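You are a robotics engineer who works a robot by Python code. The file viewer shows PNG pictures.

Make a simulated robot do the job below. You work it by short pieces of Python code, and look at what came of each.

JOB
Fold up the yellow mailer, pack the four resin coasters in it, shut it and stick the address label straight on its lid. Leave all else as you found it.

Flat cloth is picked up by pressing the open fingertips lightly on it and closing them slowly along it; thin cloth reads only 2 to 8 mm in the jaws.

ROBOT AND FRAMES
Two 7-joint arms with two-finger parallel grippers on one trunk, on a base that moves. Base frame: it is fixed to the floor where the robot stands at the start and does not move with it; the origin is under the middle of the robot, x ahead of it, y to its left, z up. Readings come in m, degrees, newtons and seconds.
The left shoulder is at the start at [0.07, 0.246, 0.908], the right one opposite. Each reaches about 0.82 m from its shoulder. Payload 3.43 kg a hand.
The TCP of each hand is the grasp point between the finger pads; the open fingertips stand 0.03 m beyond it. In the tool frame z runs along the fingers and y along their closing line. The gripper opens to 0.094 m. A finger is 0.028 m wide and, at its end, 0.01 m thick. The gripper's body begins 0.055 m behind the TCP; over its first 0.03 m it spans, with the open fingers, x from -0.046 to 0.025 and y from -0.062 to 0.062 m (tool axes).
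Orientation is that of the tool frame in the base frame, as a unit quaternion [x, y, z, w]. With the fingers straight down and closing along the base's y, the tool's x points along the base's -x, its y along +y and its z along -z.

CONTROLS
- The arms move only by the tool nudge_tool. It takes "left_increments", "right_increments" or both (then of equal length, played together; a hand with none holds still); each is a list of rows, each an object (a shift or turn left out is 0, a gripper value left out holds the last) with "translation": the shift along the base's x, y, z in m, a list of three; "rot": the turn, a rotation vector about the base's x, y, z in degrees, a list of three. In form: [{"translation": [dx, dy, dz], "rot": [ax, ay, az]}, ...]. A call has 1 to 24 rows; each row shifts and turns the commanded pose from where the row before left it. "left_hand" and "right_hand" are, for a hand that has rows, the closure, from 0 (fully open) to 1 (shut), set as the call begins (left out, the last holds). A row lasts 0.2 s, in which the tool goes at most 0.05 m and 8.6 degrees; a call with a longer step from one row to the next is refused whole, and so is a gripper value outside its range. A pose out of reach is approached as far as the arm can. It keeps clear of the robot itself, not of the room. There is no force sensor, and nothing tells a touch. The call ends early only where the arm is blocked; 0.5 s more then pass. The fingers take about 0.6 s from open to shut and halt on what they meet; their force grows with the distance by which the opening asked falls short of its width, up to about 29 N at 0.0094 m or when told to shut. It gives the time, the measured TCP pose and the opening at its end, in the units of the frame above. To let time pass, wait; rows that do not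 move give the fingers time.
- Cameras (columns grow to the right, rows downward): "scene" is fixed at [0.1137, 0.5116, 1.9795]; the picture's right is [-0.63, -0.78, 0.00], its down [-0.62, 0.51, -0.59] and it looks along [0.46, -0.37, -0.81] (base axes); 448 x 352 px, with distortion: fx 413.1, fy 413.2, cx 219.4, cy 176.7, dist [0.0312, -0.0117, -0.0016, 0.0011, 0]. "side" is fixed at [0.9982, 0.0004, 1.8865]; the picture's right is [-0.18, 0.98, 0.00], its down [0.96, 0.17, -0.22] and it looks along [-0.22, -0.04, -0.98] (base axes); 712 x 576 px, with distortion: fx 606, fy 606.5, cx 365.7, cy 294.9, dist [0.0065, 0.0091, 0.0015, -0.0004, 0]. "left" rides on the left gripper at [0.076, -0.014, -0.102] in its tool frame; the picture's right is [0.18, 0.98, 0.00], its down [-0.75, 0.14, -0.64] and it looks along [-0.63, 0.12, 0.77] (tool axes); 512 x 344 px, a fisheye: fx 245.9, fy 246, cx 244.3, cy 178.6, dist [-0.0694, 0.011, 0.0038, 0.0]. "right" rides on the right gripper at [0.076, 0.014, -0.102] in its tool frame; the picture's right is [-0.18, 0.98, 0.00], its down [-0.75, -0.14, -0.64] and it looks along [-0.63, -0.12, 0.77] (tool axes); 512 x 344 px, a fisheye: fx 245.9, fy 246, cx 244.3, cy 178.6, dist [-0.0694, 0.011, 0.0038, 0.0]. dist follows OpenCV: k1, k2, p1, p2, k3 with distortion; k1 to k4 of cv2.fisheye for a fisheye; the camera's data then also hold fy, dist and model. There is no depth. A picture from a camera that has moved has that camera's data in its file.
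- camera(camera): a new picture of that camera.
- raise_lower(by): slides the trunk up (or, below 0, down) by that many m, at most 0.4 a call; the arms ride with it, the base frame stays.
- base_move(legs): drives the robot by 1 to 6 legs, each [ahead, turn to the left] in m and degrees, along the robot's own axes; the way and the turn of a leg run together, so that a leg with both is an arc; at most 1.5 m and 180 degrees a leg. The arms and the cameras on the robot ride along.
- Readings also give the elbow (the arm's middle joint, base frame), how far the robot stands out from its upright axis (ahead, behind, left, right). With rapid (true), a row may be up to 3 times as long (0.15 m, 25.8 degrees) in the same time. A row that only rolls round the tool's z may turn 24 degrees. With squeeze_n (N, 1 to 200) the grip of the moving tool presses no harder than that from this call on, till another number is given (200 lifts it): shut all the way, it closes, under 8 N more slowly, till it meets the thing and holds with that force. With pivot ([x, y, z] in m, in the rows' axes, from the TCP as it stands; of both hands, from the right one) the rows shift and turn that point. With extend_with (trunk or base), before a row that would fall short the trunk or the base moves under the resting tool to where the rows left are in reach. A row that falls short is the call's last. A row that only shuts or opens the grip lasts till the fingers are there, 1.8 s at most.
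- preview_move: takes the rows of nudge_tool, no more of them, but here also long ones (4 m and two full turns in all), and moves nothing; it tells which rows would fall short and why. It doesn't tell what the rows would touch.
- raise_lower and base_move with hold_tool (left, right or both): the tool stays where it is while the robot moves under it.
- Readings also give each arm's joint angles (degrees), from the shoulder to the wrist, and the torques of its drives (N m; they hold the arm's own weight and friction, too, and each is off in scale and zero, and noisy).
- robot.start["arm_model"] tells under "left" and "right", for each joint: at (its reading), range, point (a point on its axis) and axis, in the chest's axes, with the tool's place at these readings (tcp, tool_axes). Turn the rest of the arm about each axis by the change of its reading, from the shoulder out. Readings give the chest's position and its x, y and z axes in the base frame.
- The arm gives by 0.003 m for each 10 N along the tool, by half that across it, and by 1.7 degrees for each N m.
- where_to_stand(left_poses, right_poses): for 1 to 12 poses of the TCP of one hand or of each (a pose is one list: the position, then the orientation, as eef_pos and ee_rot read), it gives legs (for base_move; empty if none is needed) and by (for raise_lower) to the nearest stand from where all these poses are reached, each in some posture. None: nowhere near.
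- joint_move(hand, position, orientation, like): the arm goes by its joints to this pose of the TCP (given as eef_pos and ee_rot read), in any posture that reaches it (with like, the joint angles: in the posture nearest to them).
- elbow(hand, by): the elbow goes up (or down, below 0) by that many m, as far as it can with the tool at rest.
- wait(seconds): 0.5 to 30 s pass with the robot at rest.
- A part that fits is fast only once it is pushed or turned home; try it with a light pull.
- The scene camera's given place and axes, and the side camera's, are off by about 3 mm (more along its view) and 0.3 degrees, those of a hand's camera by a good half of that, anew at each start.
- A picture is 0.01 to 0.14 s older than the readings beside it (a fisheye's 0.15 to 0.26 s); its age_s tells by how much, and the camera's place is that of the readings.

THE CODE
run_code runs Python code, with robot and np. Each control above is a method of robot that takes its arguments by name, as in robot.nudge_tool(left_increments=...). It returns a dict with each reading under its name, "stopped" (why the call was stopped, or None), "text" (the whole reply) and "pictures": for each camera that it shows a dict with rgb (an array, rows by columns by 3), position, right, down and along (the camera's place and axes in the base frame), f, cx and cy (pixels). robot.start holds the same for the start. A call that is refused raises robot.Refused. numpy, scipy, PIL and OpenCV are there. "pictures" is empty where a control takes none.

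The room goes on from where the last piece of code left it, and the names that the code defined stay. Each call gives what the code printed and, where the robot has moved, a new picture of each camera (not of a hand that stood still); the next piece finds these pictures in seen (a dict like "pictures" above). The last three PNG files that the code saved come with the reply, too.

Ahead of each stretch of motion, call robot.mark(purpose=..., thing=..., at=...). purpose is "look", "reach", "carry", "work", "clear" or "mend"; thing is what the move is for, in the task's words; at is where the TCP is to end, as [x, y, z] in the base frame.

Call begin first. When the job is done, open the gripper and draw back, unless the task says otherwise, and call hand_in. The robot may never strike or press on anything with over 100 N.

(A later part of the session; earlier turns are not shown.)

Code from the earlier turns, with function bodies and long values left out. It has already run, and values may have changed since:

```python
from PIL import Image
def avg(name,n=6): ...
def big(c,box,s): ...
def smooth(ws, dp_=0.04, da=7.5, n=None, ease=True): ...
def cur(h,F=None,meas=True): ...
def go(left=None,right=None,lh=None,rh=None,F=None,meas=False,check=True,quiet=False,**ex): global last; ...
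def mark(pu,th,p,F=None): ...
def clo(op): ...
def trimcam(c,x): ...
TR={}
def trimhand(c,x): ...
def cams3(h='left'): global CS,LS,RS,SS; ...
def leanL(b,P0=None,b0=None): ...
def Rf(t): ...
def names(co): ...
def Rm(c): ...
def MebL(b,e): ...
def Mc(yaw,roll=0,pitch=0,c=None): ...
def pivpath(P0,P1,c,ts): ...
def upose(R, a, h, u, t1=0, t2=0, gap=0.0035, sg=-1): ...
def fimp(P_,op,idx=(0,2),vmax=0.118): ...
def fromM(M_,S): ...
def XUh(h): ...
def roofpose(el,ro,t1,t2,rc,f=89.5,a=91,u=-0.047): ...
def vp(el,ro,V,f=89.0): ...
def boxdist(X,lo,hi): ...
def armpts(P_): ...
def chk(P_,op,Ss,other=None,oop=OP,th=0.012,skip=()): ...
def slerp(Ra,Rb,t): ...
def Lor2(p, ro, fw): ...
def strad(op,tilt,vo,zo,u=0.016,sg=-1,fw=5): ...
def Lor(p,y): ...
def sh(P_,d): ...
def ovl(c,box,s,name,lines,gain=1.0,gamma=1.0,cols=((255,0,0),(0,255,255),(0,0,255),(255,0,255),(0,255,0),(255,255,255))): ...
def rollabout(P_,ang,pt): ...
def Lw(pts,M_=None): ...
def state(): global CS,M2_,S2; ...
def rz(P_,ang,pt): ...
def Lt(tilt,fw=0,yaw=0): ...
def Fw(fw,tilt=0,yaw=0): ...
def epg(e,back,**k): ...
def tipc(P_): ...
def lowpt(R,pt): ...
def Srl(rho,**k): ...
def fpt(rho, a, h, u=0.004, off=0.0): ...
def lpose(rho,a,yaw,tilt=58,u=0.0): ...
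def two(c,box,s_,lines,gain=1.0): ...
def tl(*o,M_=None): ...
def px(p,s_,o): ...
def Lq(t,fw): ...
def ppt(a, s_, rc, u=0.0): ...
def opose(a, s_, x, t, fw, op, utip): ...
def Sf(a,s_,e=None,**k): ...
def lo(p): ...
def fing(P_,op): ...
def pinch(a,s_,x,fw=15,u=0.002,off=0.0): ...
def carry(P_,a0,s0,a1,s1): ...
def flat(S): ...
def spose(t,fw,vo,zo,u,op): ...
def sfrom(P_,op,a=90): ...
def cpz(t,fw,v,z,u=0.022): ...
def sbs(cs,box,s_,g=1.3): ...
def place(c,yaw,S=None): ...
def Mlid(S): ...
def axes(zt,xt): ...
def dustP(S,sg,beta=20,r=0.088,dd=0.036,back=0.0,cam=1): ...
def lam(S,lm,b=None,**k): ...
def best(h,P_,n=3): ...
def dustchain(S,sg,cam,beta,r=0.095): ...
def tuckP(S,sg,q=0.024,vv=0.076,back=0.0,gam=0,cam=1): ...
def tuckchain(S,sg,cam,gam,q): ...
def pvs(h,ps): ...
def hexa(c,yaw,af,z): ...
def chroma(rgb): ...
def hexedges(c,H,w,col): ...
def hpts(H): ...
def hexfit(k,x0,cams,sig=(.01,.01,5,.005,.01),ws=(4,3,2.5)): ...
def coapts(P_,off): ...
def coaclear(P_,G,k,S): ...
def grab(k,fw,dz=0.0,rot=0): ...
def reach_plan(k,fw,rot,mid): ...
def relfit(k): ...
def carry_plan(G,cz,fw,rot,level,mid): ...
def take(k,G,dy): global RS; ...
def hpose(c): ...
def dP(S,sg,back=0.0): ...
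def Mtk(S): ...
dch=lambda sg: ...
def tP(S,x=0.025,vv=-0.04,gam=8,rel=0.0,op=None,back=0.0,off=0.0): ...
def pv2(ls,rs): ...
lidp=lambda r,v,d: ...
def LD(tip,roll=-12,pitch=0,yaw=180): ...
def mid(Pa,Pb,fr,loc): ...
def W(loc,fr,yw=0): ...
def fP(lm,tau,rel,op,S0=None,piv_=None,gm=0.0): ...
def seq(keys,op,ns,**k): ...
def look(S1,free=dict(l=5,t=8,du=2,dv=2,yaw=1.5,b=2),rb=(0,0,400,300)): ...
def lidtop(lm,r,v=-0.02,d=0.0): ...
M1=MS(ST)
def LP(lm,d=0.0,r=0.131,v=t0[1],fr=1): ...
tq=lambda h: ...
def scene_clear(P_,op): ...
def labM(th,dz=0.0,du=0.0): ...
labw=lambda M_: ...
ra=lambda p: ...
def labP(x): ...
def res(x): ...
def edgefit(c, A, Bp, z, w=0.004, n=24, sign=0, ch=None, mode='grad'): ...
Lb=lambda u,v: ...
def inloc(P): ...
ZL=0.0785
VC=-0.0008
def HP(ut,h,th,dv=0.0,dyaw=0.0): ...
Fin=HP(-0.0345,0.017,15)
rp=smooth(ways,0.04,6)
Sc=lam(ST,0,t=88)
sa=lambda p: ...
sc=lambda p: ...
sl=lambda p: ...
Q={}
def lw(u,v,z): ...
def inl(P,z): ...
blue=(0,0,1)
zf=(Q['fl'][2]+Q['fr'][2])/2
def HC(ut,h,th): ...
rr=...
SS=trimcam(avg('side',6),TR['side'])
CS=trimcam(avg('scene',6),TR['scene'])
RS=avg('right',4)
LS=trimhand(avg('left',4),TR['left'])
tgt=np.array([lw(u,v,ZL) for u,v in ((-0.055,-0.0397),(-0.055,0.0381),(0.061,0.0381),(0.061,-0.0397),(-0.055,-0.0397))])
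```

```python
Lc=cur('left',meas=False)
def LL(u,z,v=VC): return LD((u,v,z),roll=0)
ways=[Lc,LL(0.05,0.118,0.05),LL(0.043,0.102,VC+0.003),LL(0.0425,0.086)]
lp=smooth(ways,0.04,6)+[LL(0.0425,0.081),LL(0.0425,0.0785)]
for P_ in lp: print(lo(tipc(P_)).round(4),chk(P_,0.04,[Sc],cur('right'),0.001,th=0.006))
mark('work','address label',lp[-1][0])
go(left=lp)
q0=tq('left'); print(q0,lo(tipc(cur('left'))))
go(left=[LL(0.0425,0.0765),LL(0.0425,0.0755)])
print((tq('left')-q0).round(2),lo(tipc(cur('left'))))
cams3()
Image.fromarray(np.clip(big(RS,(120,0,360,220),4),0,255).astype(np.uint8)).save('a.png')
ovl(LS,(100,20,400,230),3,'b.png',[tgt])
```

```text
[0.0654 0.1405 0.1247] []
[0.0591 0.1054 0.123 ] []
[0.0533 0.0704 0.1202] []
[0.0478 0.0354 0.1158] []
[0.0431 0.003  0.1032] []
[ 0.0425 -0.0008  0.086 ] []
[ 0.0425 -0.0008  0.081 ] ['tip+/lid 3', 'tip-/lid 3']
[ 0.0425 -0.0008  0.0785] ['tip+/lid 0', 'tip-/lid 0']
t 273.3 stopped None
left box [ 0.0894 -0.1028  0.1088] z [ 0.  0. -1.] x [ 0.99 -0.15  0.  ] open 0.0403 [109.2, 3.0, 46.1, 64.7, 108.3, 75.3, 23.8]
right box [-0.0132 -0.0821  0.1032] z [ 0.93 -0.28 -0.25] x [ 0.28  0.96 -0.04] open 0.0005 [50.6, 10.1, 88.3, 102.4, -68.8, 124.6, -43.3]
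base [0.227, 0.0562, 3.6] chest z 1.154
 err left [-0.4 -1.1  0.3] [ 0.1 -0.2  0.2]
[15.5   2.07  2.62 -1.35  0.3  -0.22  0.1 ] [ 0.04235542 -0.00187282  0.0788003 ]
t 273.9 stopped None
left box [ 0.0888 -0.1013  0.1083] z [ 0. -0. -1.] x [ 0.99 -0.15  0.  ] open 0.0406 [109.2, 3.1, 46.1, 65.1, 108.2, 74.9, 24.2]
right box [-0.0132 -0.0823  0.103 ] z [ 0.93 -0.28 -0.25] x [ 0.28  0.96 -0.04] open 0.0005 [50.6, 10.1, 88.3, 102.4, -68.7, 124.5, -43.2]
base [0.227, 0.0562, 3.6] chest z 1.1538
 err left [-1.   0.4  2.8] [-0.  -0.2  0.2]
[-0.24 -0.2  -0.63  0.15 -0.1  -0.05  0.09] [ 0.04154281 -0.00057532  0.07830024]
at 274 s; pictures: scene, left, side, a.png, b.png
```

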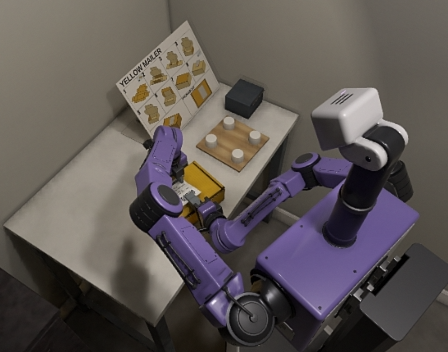

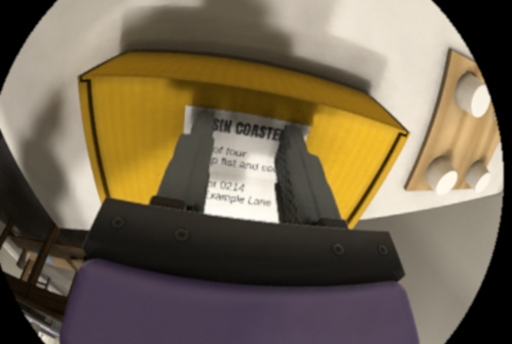

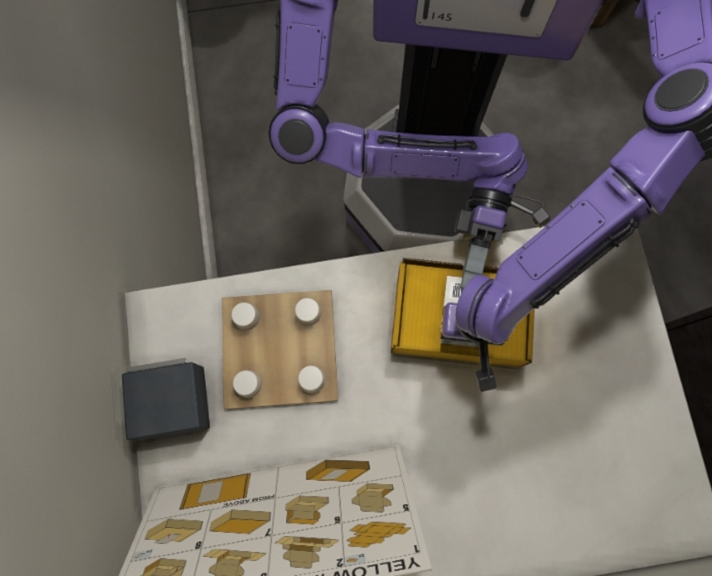

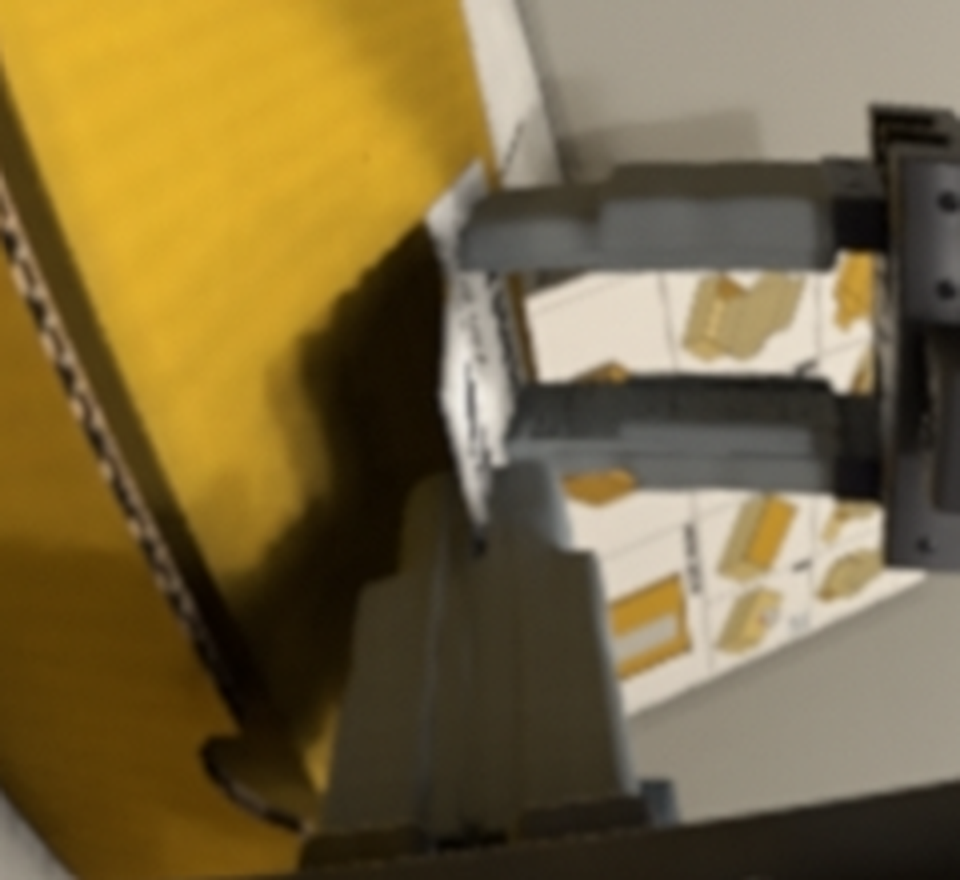

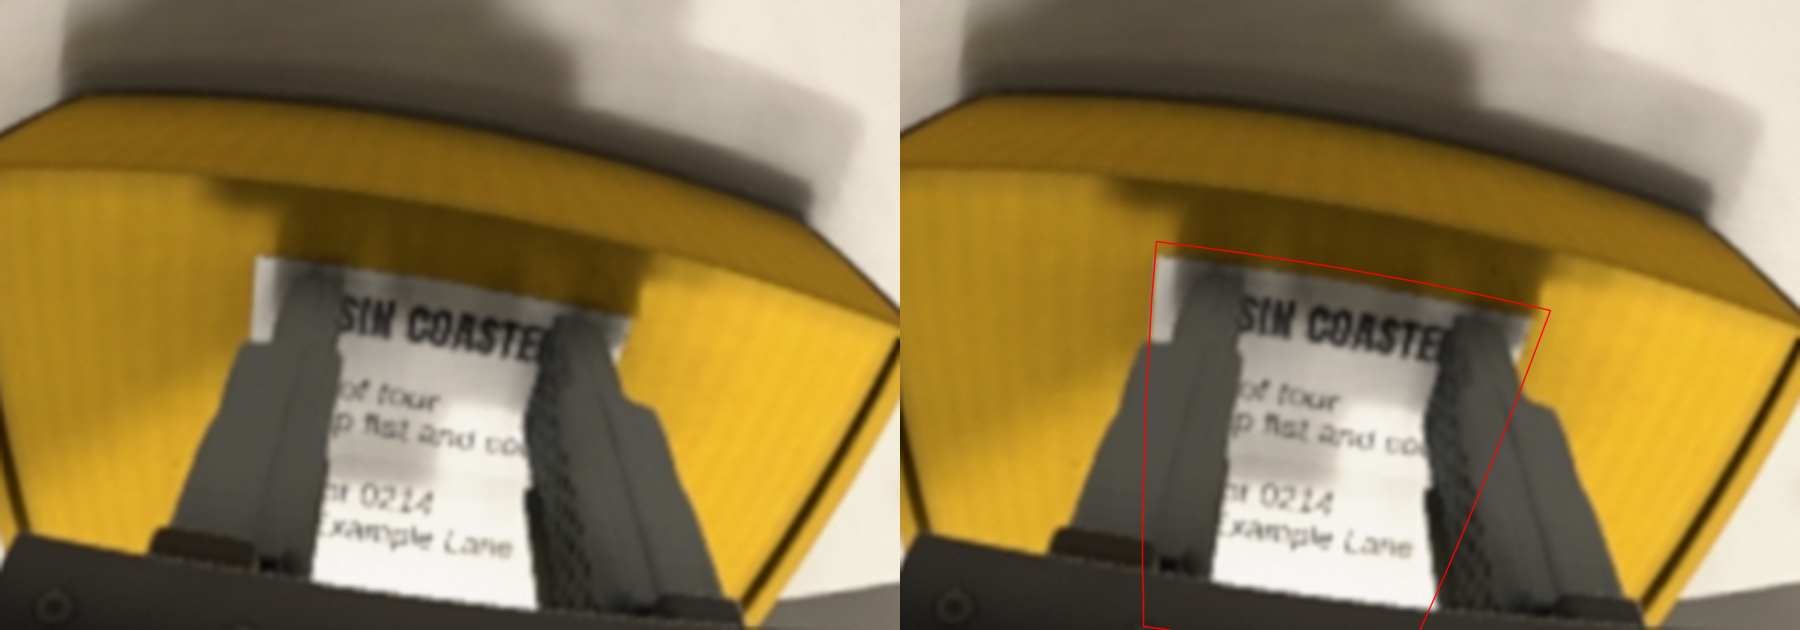

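```python
go(left=[LL(0.0425,0.0735)])
print((tq('left')-q0).round(2),lo(tipc(cur('left'))))
RS0=RS; LS0=LS
cams3()
Image.fromarray(np.hstack([np.clip(big(c_,(190,20,330,140),6),0,255).astype(np.uint8) for c_ in (RS0,RS)])).save('a.png')
Image.fromarray(np.hstack([np.clip(big(c_,(160,80,340,190),5),0,255).astype(np.uint8) for c_ in (LS0,LS)])).save('b.png')
```

```text
t 274.3 stopped None
left box [ 0.0888 -0.1013  0.1083] z [ 0. -0. -1.] x [ 0.99 -0.15  0.  ] open 0.0406 [109.2, 3.1, 46.1, 65.0, 108.2, 74.8, 24.2]
right box [-0.0132 -0.0823  0.1031] z [ 0.93 -0.28 -0.25] x [ 0.28  0.96 -0.04] open 0.0005 [50.6, 10.1, 88.3, 102.4, -68.7, 124.4, -43.1]
base [0.227, 0.0562, 3.6] chest z 1.1539
 err left [-1.   0.4  4.8] [-0.  -0.2  0.2]
[-1.92 -0.25 -1.05  0.66 -0.08 -0.22  0.07] [ 0.04154281 -0.00057532  0.07830024]
at 274 s; pictures: scene, side, a.png, b.png
```

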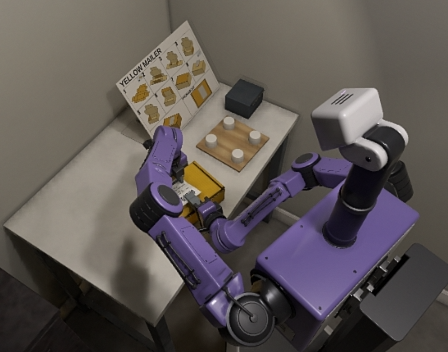

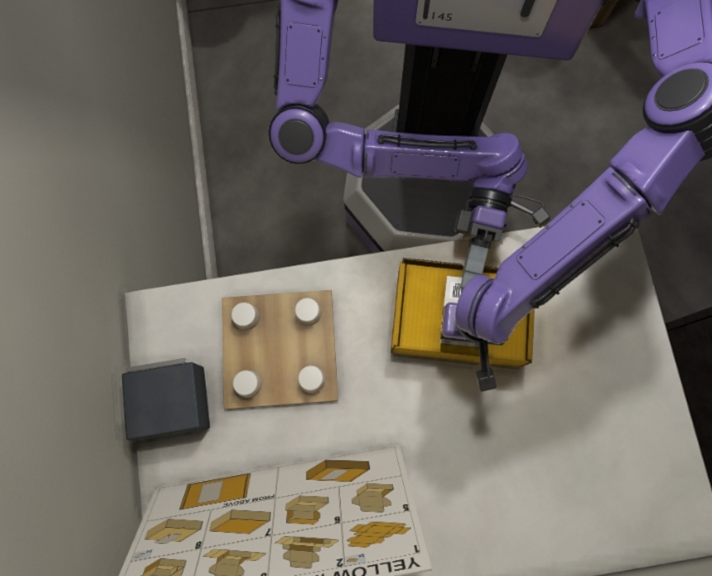

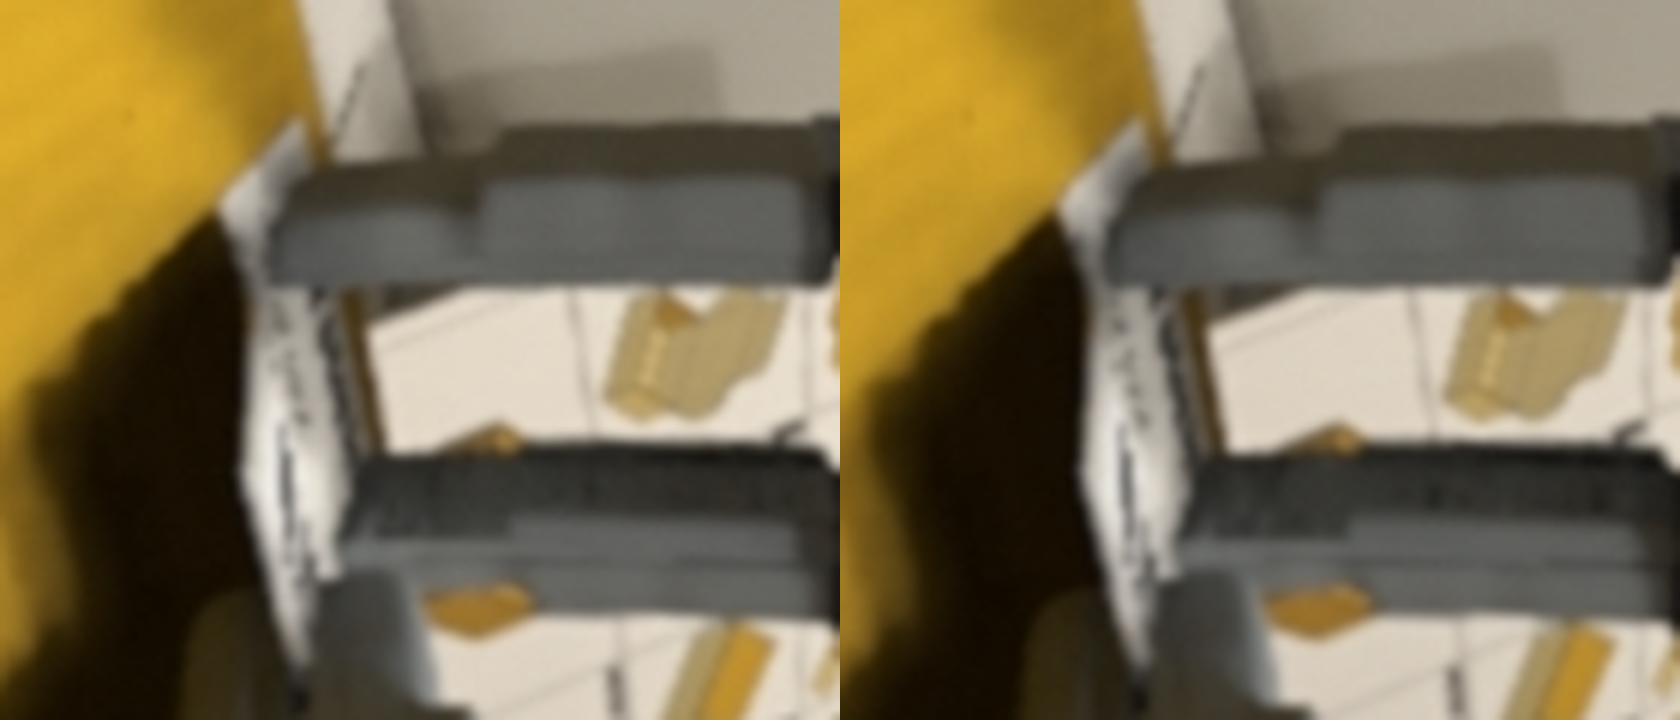

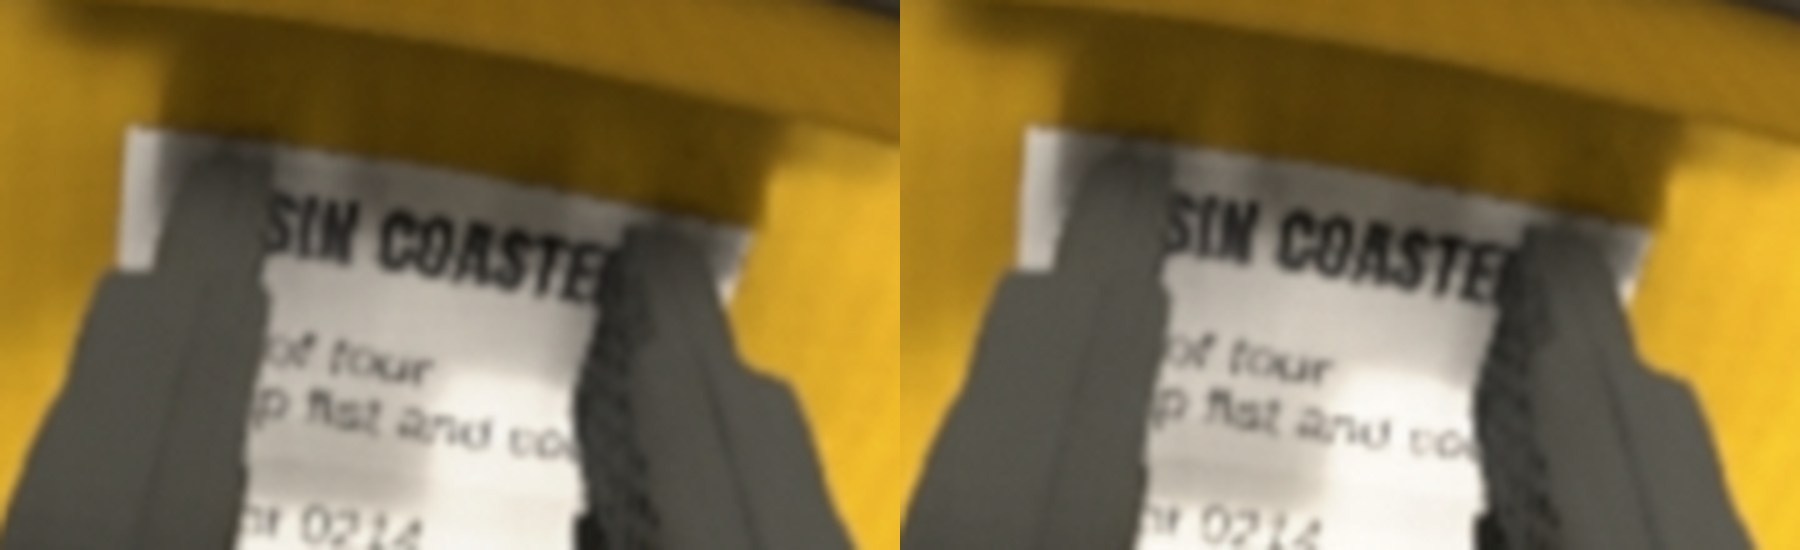

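```python
Rc=cur('right',meas=False); zr=Rc[1][:,2]
rr=[(Rc[0]+np.array([0,0,0.001]),Rc[1])]*2+[(Rc[0]-zr*d+np.array([0,0,z_]),Rc[1]) for d,z_ in ((0.006,0.001),(0.014,0.0),(0.024,-0.001),(0.040,0.0),(0.058,0.003),(0.066,0.005))]
for P_ in rr: print(chk(P_,0.008,[Sc],cur('left'),0.04,th=0.012))
print(pvs('right',rr))
mark('clear','address label',rr[-1][0])
go(right=rr,rh=clo(0.008))
cams3()
Image.fromarray(np.clip(big(RS,(120,0,360,220),4),0,255).astype(np.uint8)).save('a.png')
ovl(SS,(400,235,530,370),6,'b.png',[tgt])
ovl(CS,(140,155,240,245),8,'c.png',[tgt])
```

```text
['fin-/lid 7', 'fin-/tuck 10', 'tip-/lid 6']
['fin-/lid 7', 'fin-/tuck 10', 'tip-/lid 6']
['fin-/lid 8', 'fin-/tuck 10', 'tip-/lid 7']
['fin-/front 11', 'fin-/lid 9', 'fin-/tuck 9', 'tip-/lid 8']
['fin-/front 11', 'tip-/lid 10']
[]
[]
[]
every row is in reach
t 277.0 stopped None
left box [ 0.0886 -0.1014  0.1082] z [ 0.01 -0.   -1.  ] x [ 0.99 -0.15  0.01] open 0.0406 [109.2, 3.1, 46.1, 65.1, 108.1, 74.7, 24.4]
right box [-0.0729 -0.0634  0.1236] z [ 0.93 -0.28 -0.24] x [ 0.28  0.96 -0.03] open 0.0087 [49.0, 7.7, 85.7, 110.4, -84.5, 143.2, -58.7]
base [0.227, 0.0562, 3.6] chest z 1.1522
 err right [ 0.9 -1.2 -2.7] [-0.1 -0.2 -0.1]
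at 277 s; pictures: scene, right, side, a.png, b.png, c.png
```

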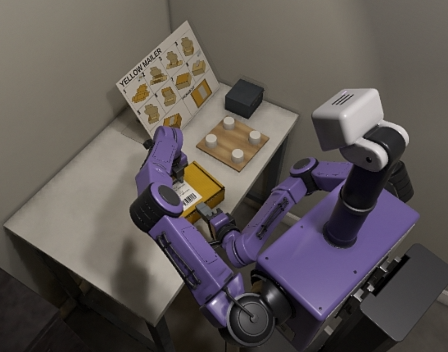

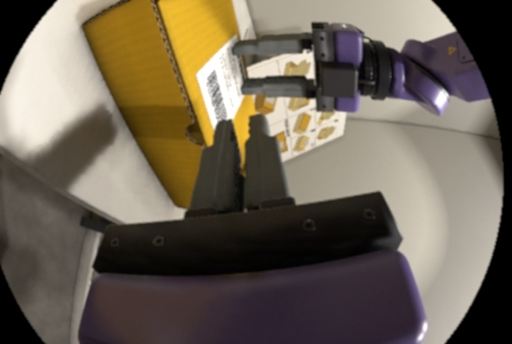

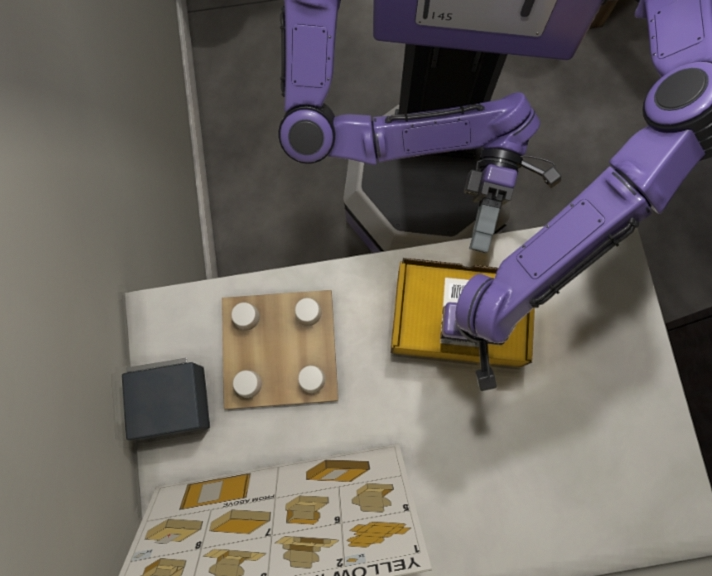

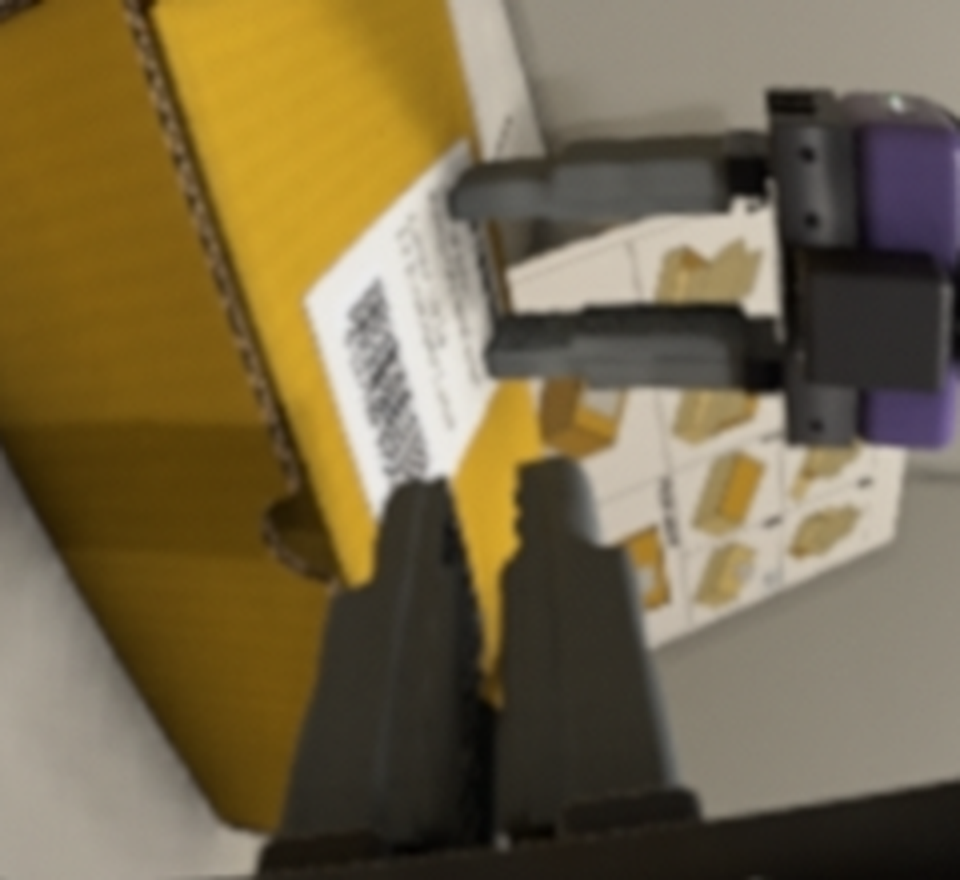

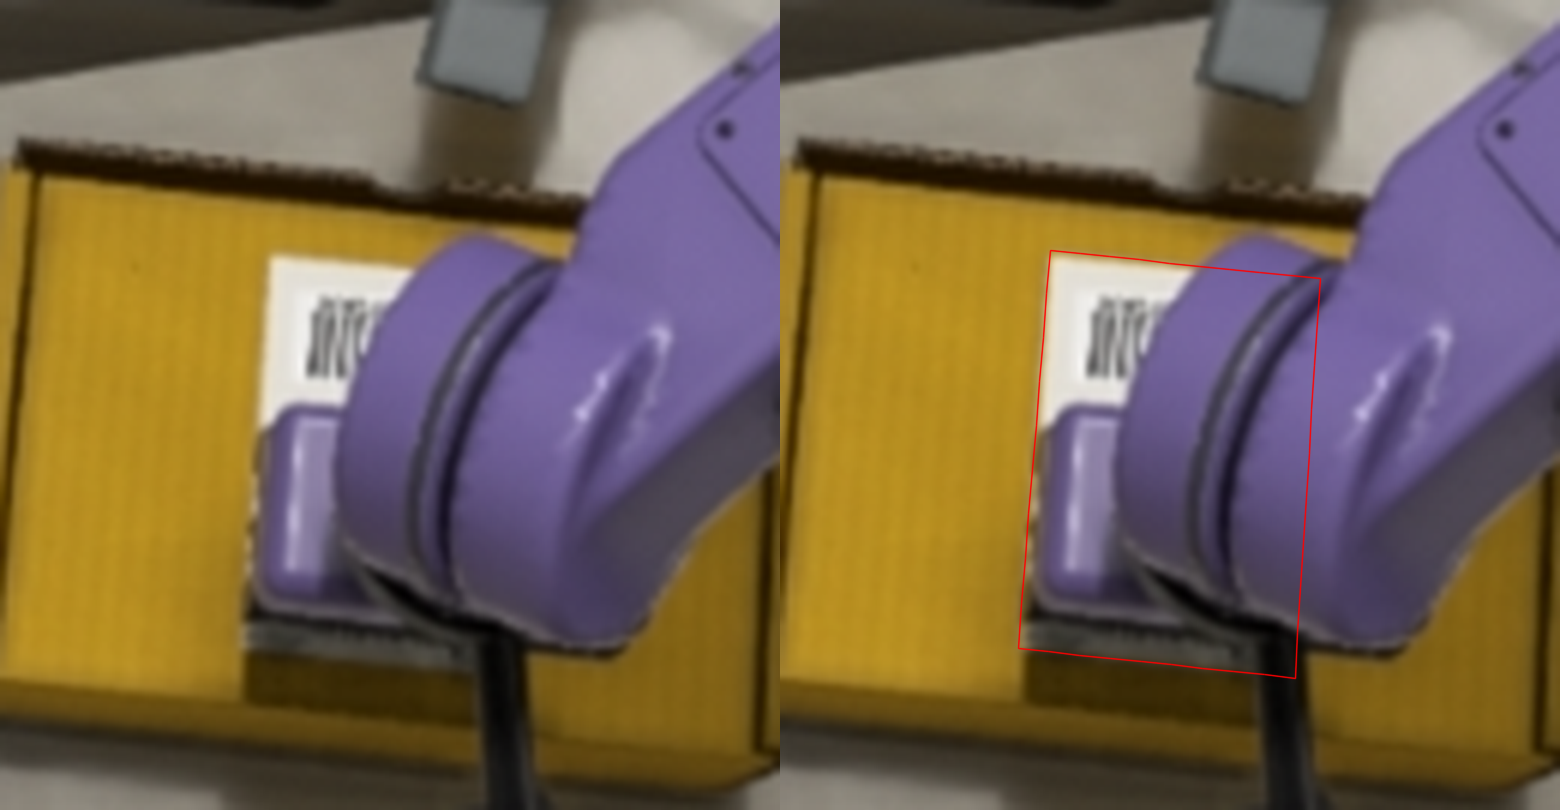

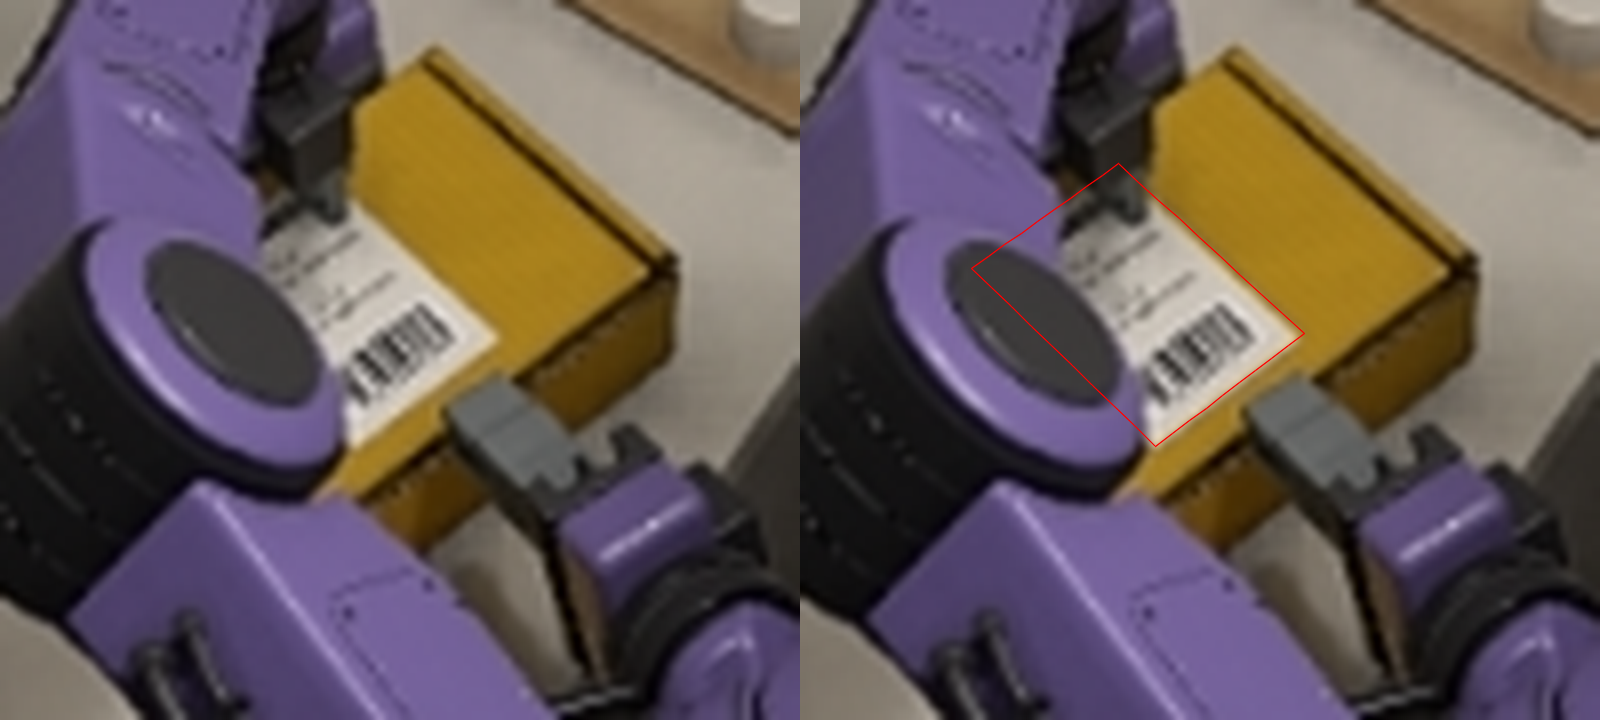

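```python
def step(u0,u1,zc):
    return [LL(u0,0.080),LL(u0+(u1-u0)*0.25,0.0875),LL(u0+(u1-u0)*0.8,0.0875),LL(u1,0.081),LL(u1,0.0765),LL(u1,zc),LL(u1,zc)]
lp=step(0.0425,0.003,0.0725)
print([chk(P_,0.04,[],cur('right'),0.009) for P_ in (lp[-1],LL(-0.036,0.07))])
mark('work','address label',lp[-1][0])
go(left=lp)
print(tq('left'),lo(tipc(cur('left'))))
cams3()
Image.fromarray(np.clip(big(RS,(120,0,360,220),4),0,255).astype(np.uint8)).save('a.png')
ovl(LS,(100,0,400,230),3,'b.png',[tgt])
```

```text
[[], []]
t 278.4 stopped None
left box [ 0.0506 -0.0961  0.1069] z [ 0.01 -0.   -1.  ] x [ 0.99 -0.15  0.01] open 0.0406 [113.9, 6.3, 45.5, 78.0, 107.9, 69.2, 32.8]
right box [-0.0728 -0.0639  0.124 ] z [ 0.93 -0.28 -0.24] x [ 0.28  0.96 -0.03] open 0.0087 [49.0, 7.7, 85.7, 110.4, -84.5, 143.1, -58.6]
base [0.2269, 0.0562, 3.6] chest z 1.1526
 err left [-0.2 -0.5  4.4] [-0.1 -0.5  0. ]
[13.56  2.81  0.74 -0.49  0.19  0.05  0.15] [ 0.00312788 -0.00129362  0.07690096]
at 278 s; pictures: scene, left, side, a.png, b.png
```

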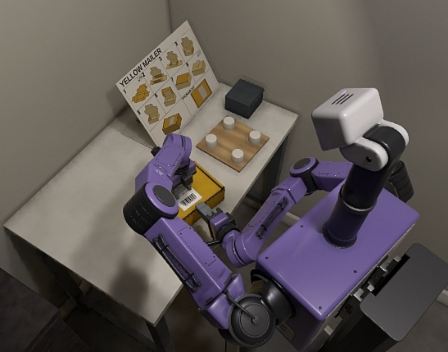

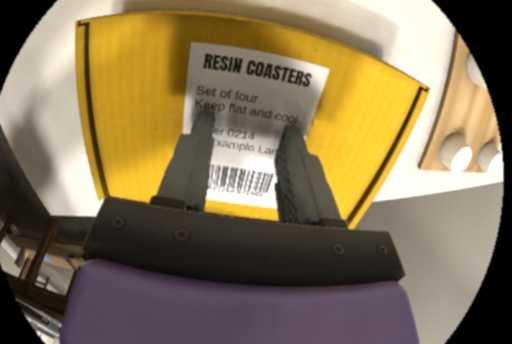

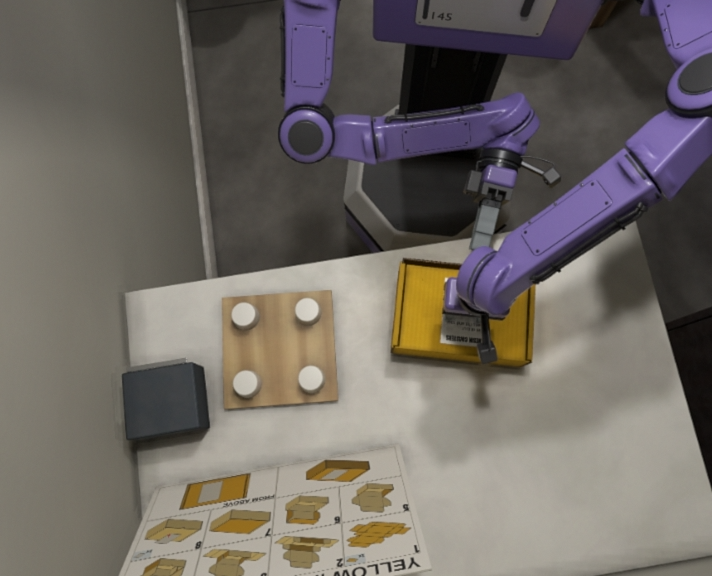

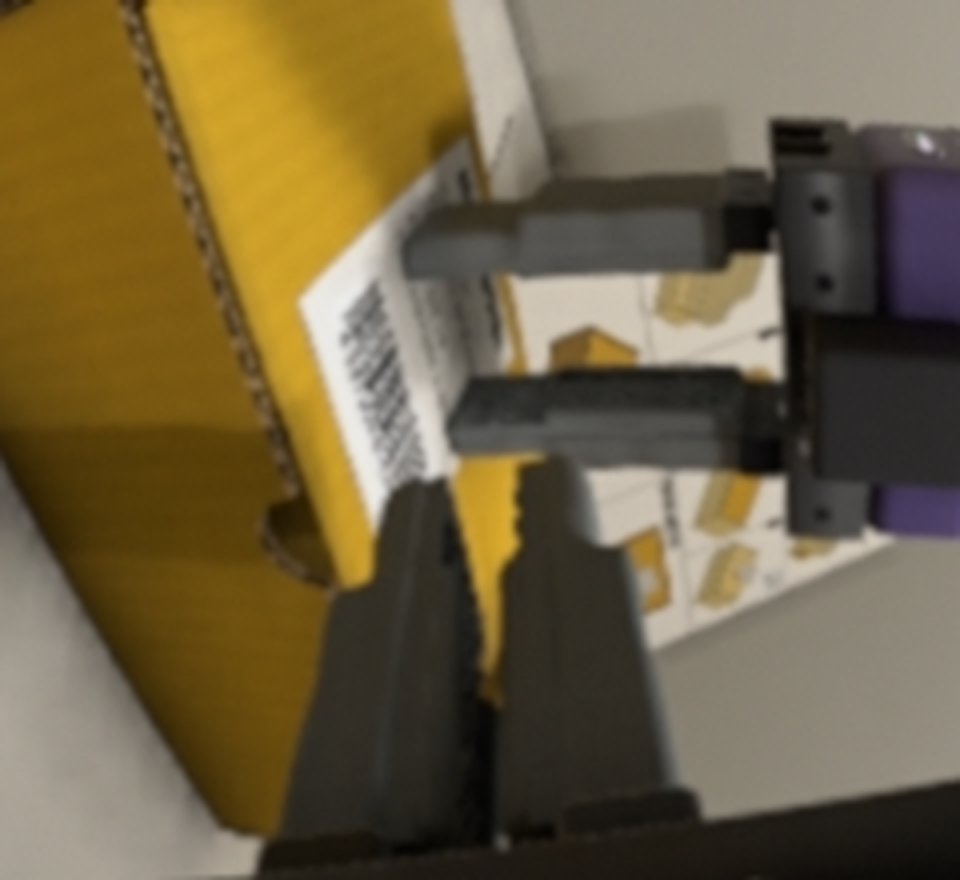

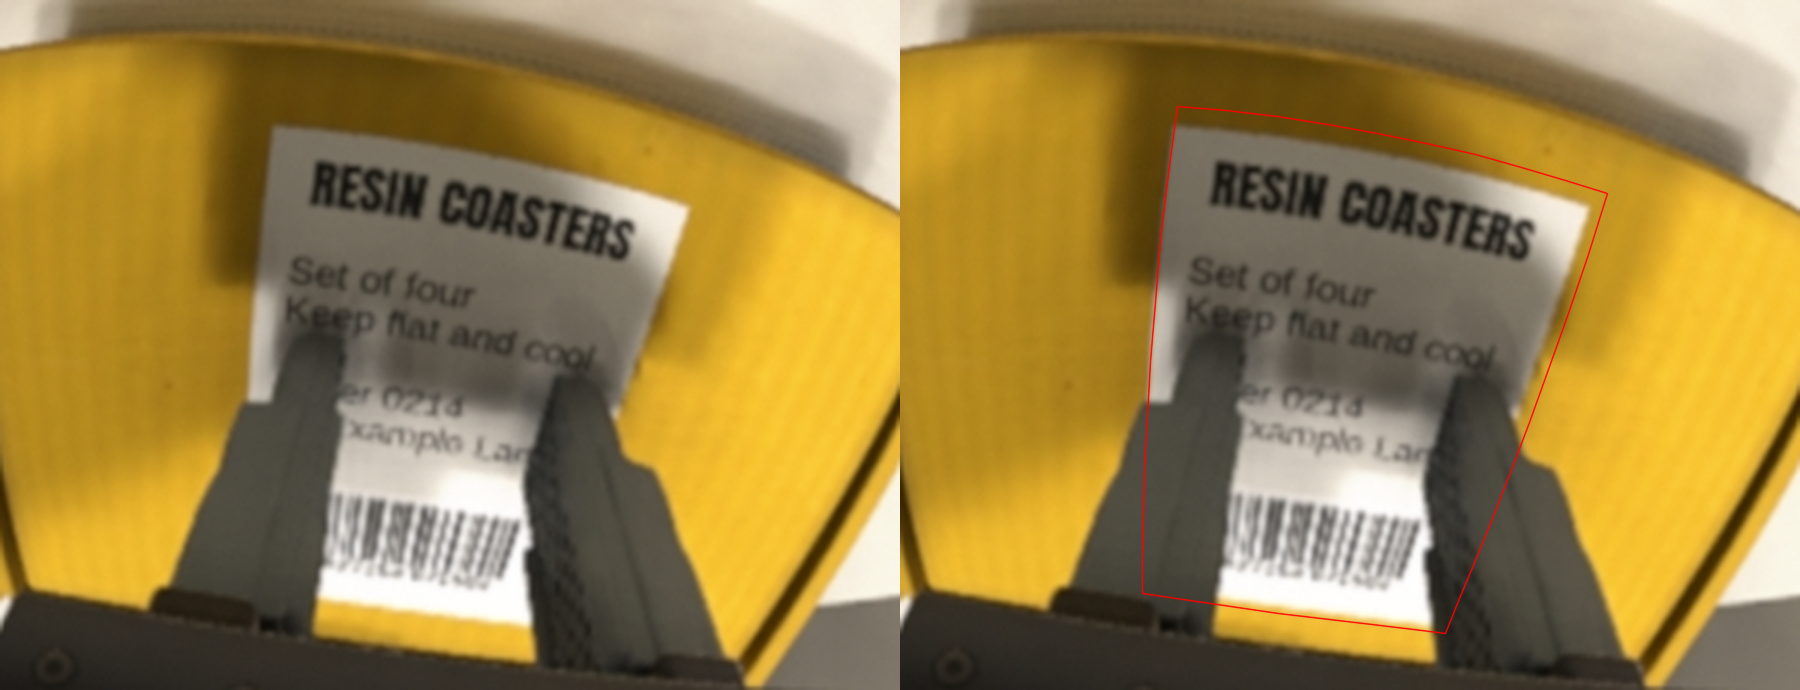

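```python
r_=robot.camera(camera='side'); print(r_.get('left_joint torques'))
mark('work','address label',LL(-0.035,0.0695)[0])
go(left=[LL(0.003,0.0705),LL(0.003,0.0705)],quiet=True); print(tq('left'),lo(tipc(cur('left'))))
lp=[LL(0.003,0.078),LL(-0.006,0.086),LL(-0.027,0.086),LL(-0.035,0.080)]
go(left=lp,quiet=True); qf=tq('left'); print('free',qf)
go(left=[LL(-0.035,0.075),LL(-0.035,0.0715),LL(-0.035,0.0705)],quiet=True)
print((tq('left')-qf).round(2),lo(tipc(cur('left'))))
cams3()
Image.fromarray(np.clip(big(RS,(120,0,360,220),4),0,255).astype(np.uint8)).save('a.png')
ovl(LS,(100,0,400,230),3,'b.png',[tgt])
```

```text
None
[12.29  2.1   0.37 -0.51  0.13  0.05  0.13] [ 0.00318786 -0.00129561  0.0769015 ]
free [16.87  2.25  4.02 -1.49  0.33 -0.03  0.11]
[-3.13 -0.55 -1.18  1.64  0.15 -0.21  0.06] [-0.03513897  0.00137978  0.07530054]
at 281 s; pictures: scene, left, side, a.png, b.png
```

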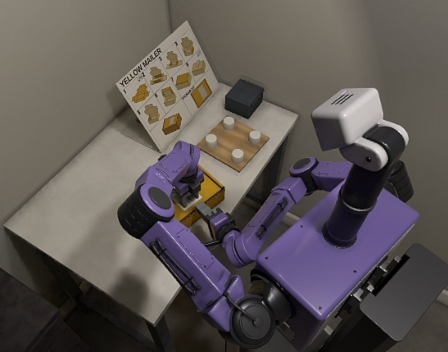

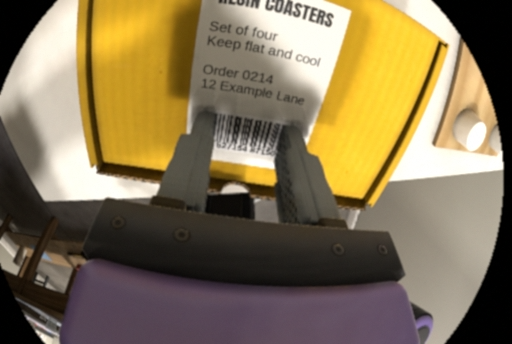

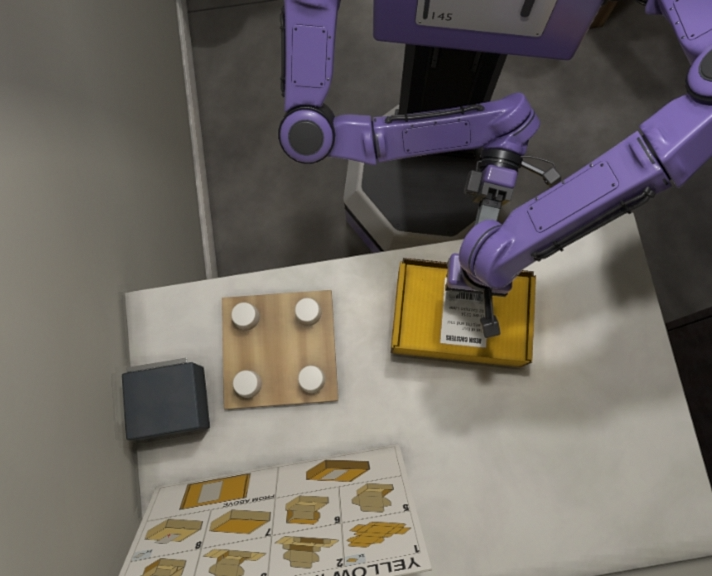

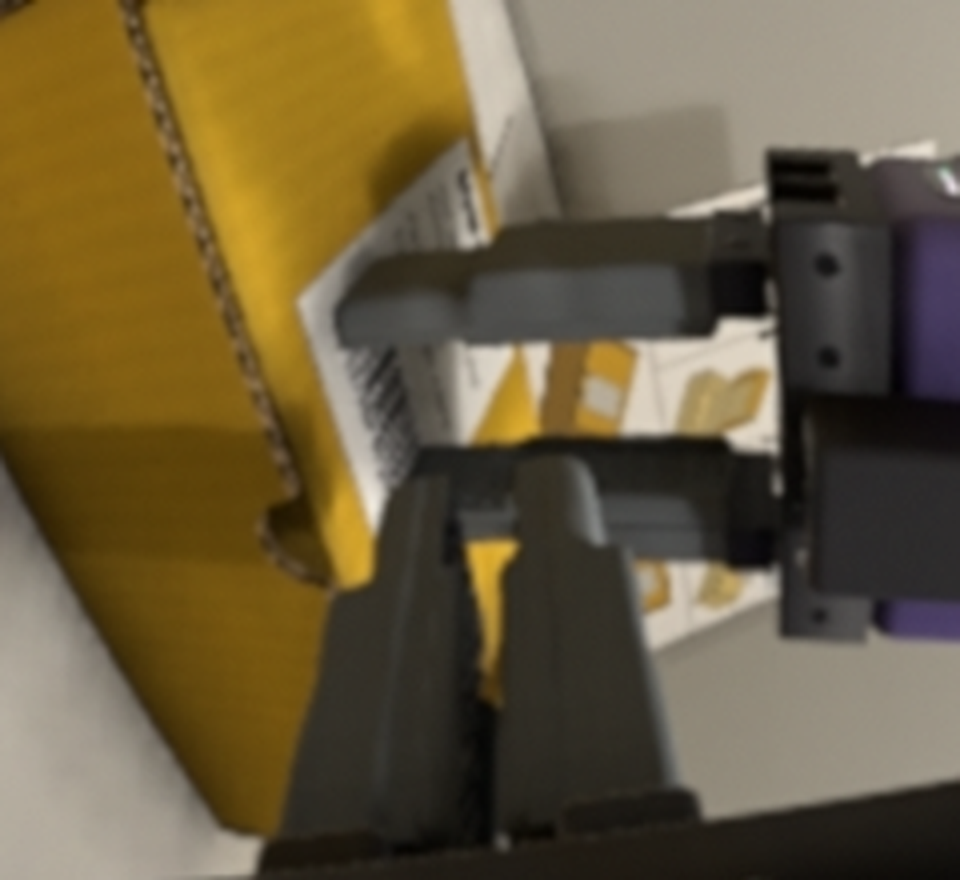

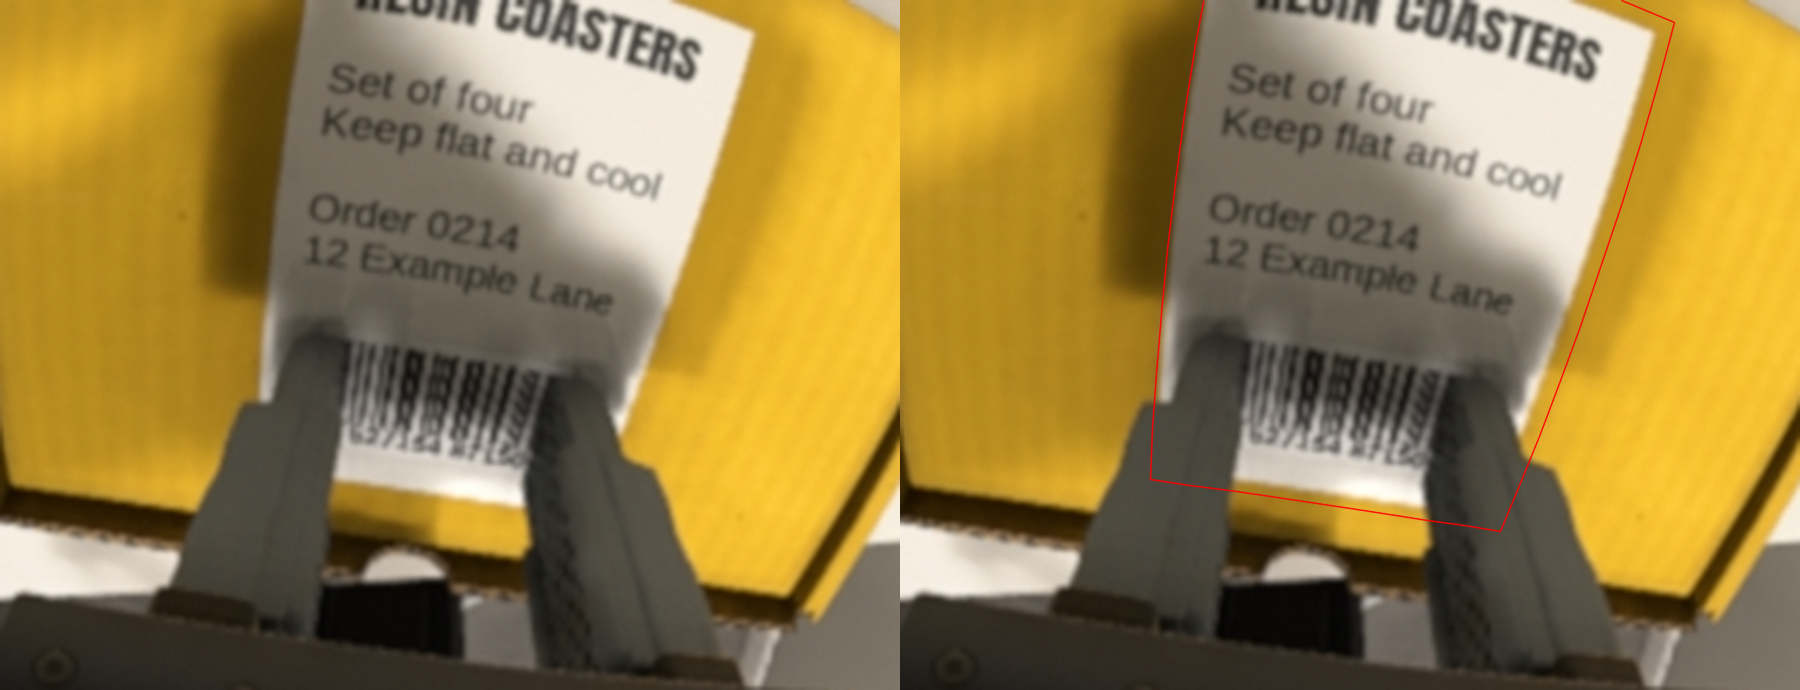

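```python
go(left=[LL(-0.035,0.069)]*4,quiet=True); print((tq('left')-qf).round(2),lo(tipc(cur('left'))))
RSa=avg('right',4); SSa=trimcam(avg('side',4),TR['side']); LSa=avg('left',4)
mark('work','address label, light check that it sticks',LL(-0.030,0.0735)[0])
go(left=[LL(-0.035,0.0732),LL(-0.033,0.0732),LL(-0.031,0.0732),LL(-0.029,0.0732)],quiet=True); print((tq('left')-qf).round(2),lo(tipc(cur('left'))))
RSb=avg('right',4); SSb=trimcam(avg('side',4),TR['side']); LSb=avg('left',4)
pair=lambda a,b,box,s_:np.hstack([np.clip(big(c_,box,s_),0,255).astype(np.uint8) for c_ in (a,b)])
Image.fromarray(pair(RSa,RSb,(150,10,290,160),6)).save('a.png')
Image.fromarray(pair(LSa,LSb,(150,0,380,215),4)).save('b.png')
Image.fromarray(pair(SSa,SSb,(385,250,545,375),5)).save('c.png')
```

```text
[-4.38 -0.45 -1.76  1.35 -0.09 -0.53 -0.01] [-0.0350837   0.00133801  0.07520102]
[-1.42  0.45 -1.16 -0.15 -0.27 -0.36  0.03] [-0.02982974  0.00017643  0.07520012]
at 283 s; pictures: scene, left, side, a.png, b.png, c.png
```

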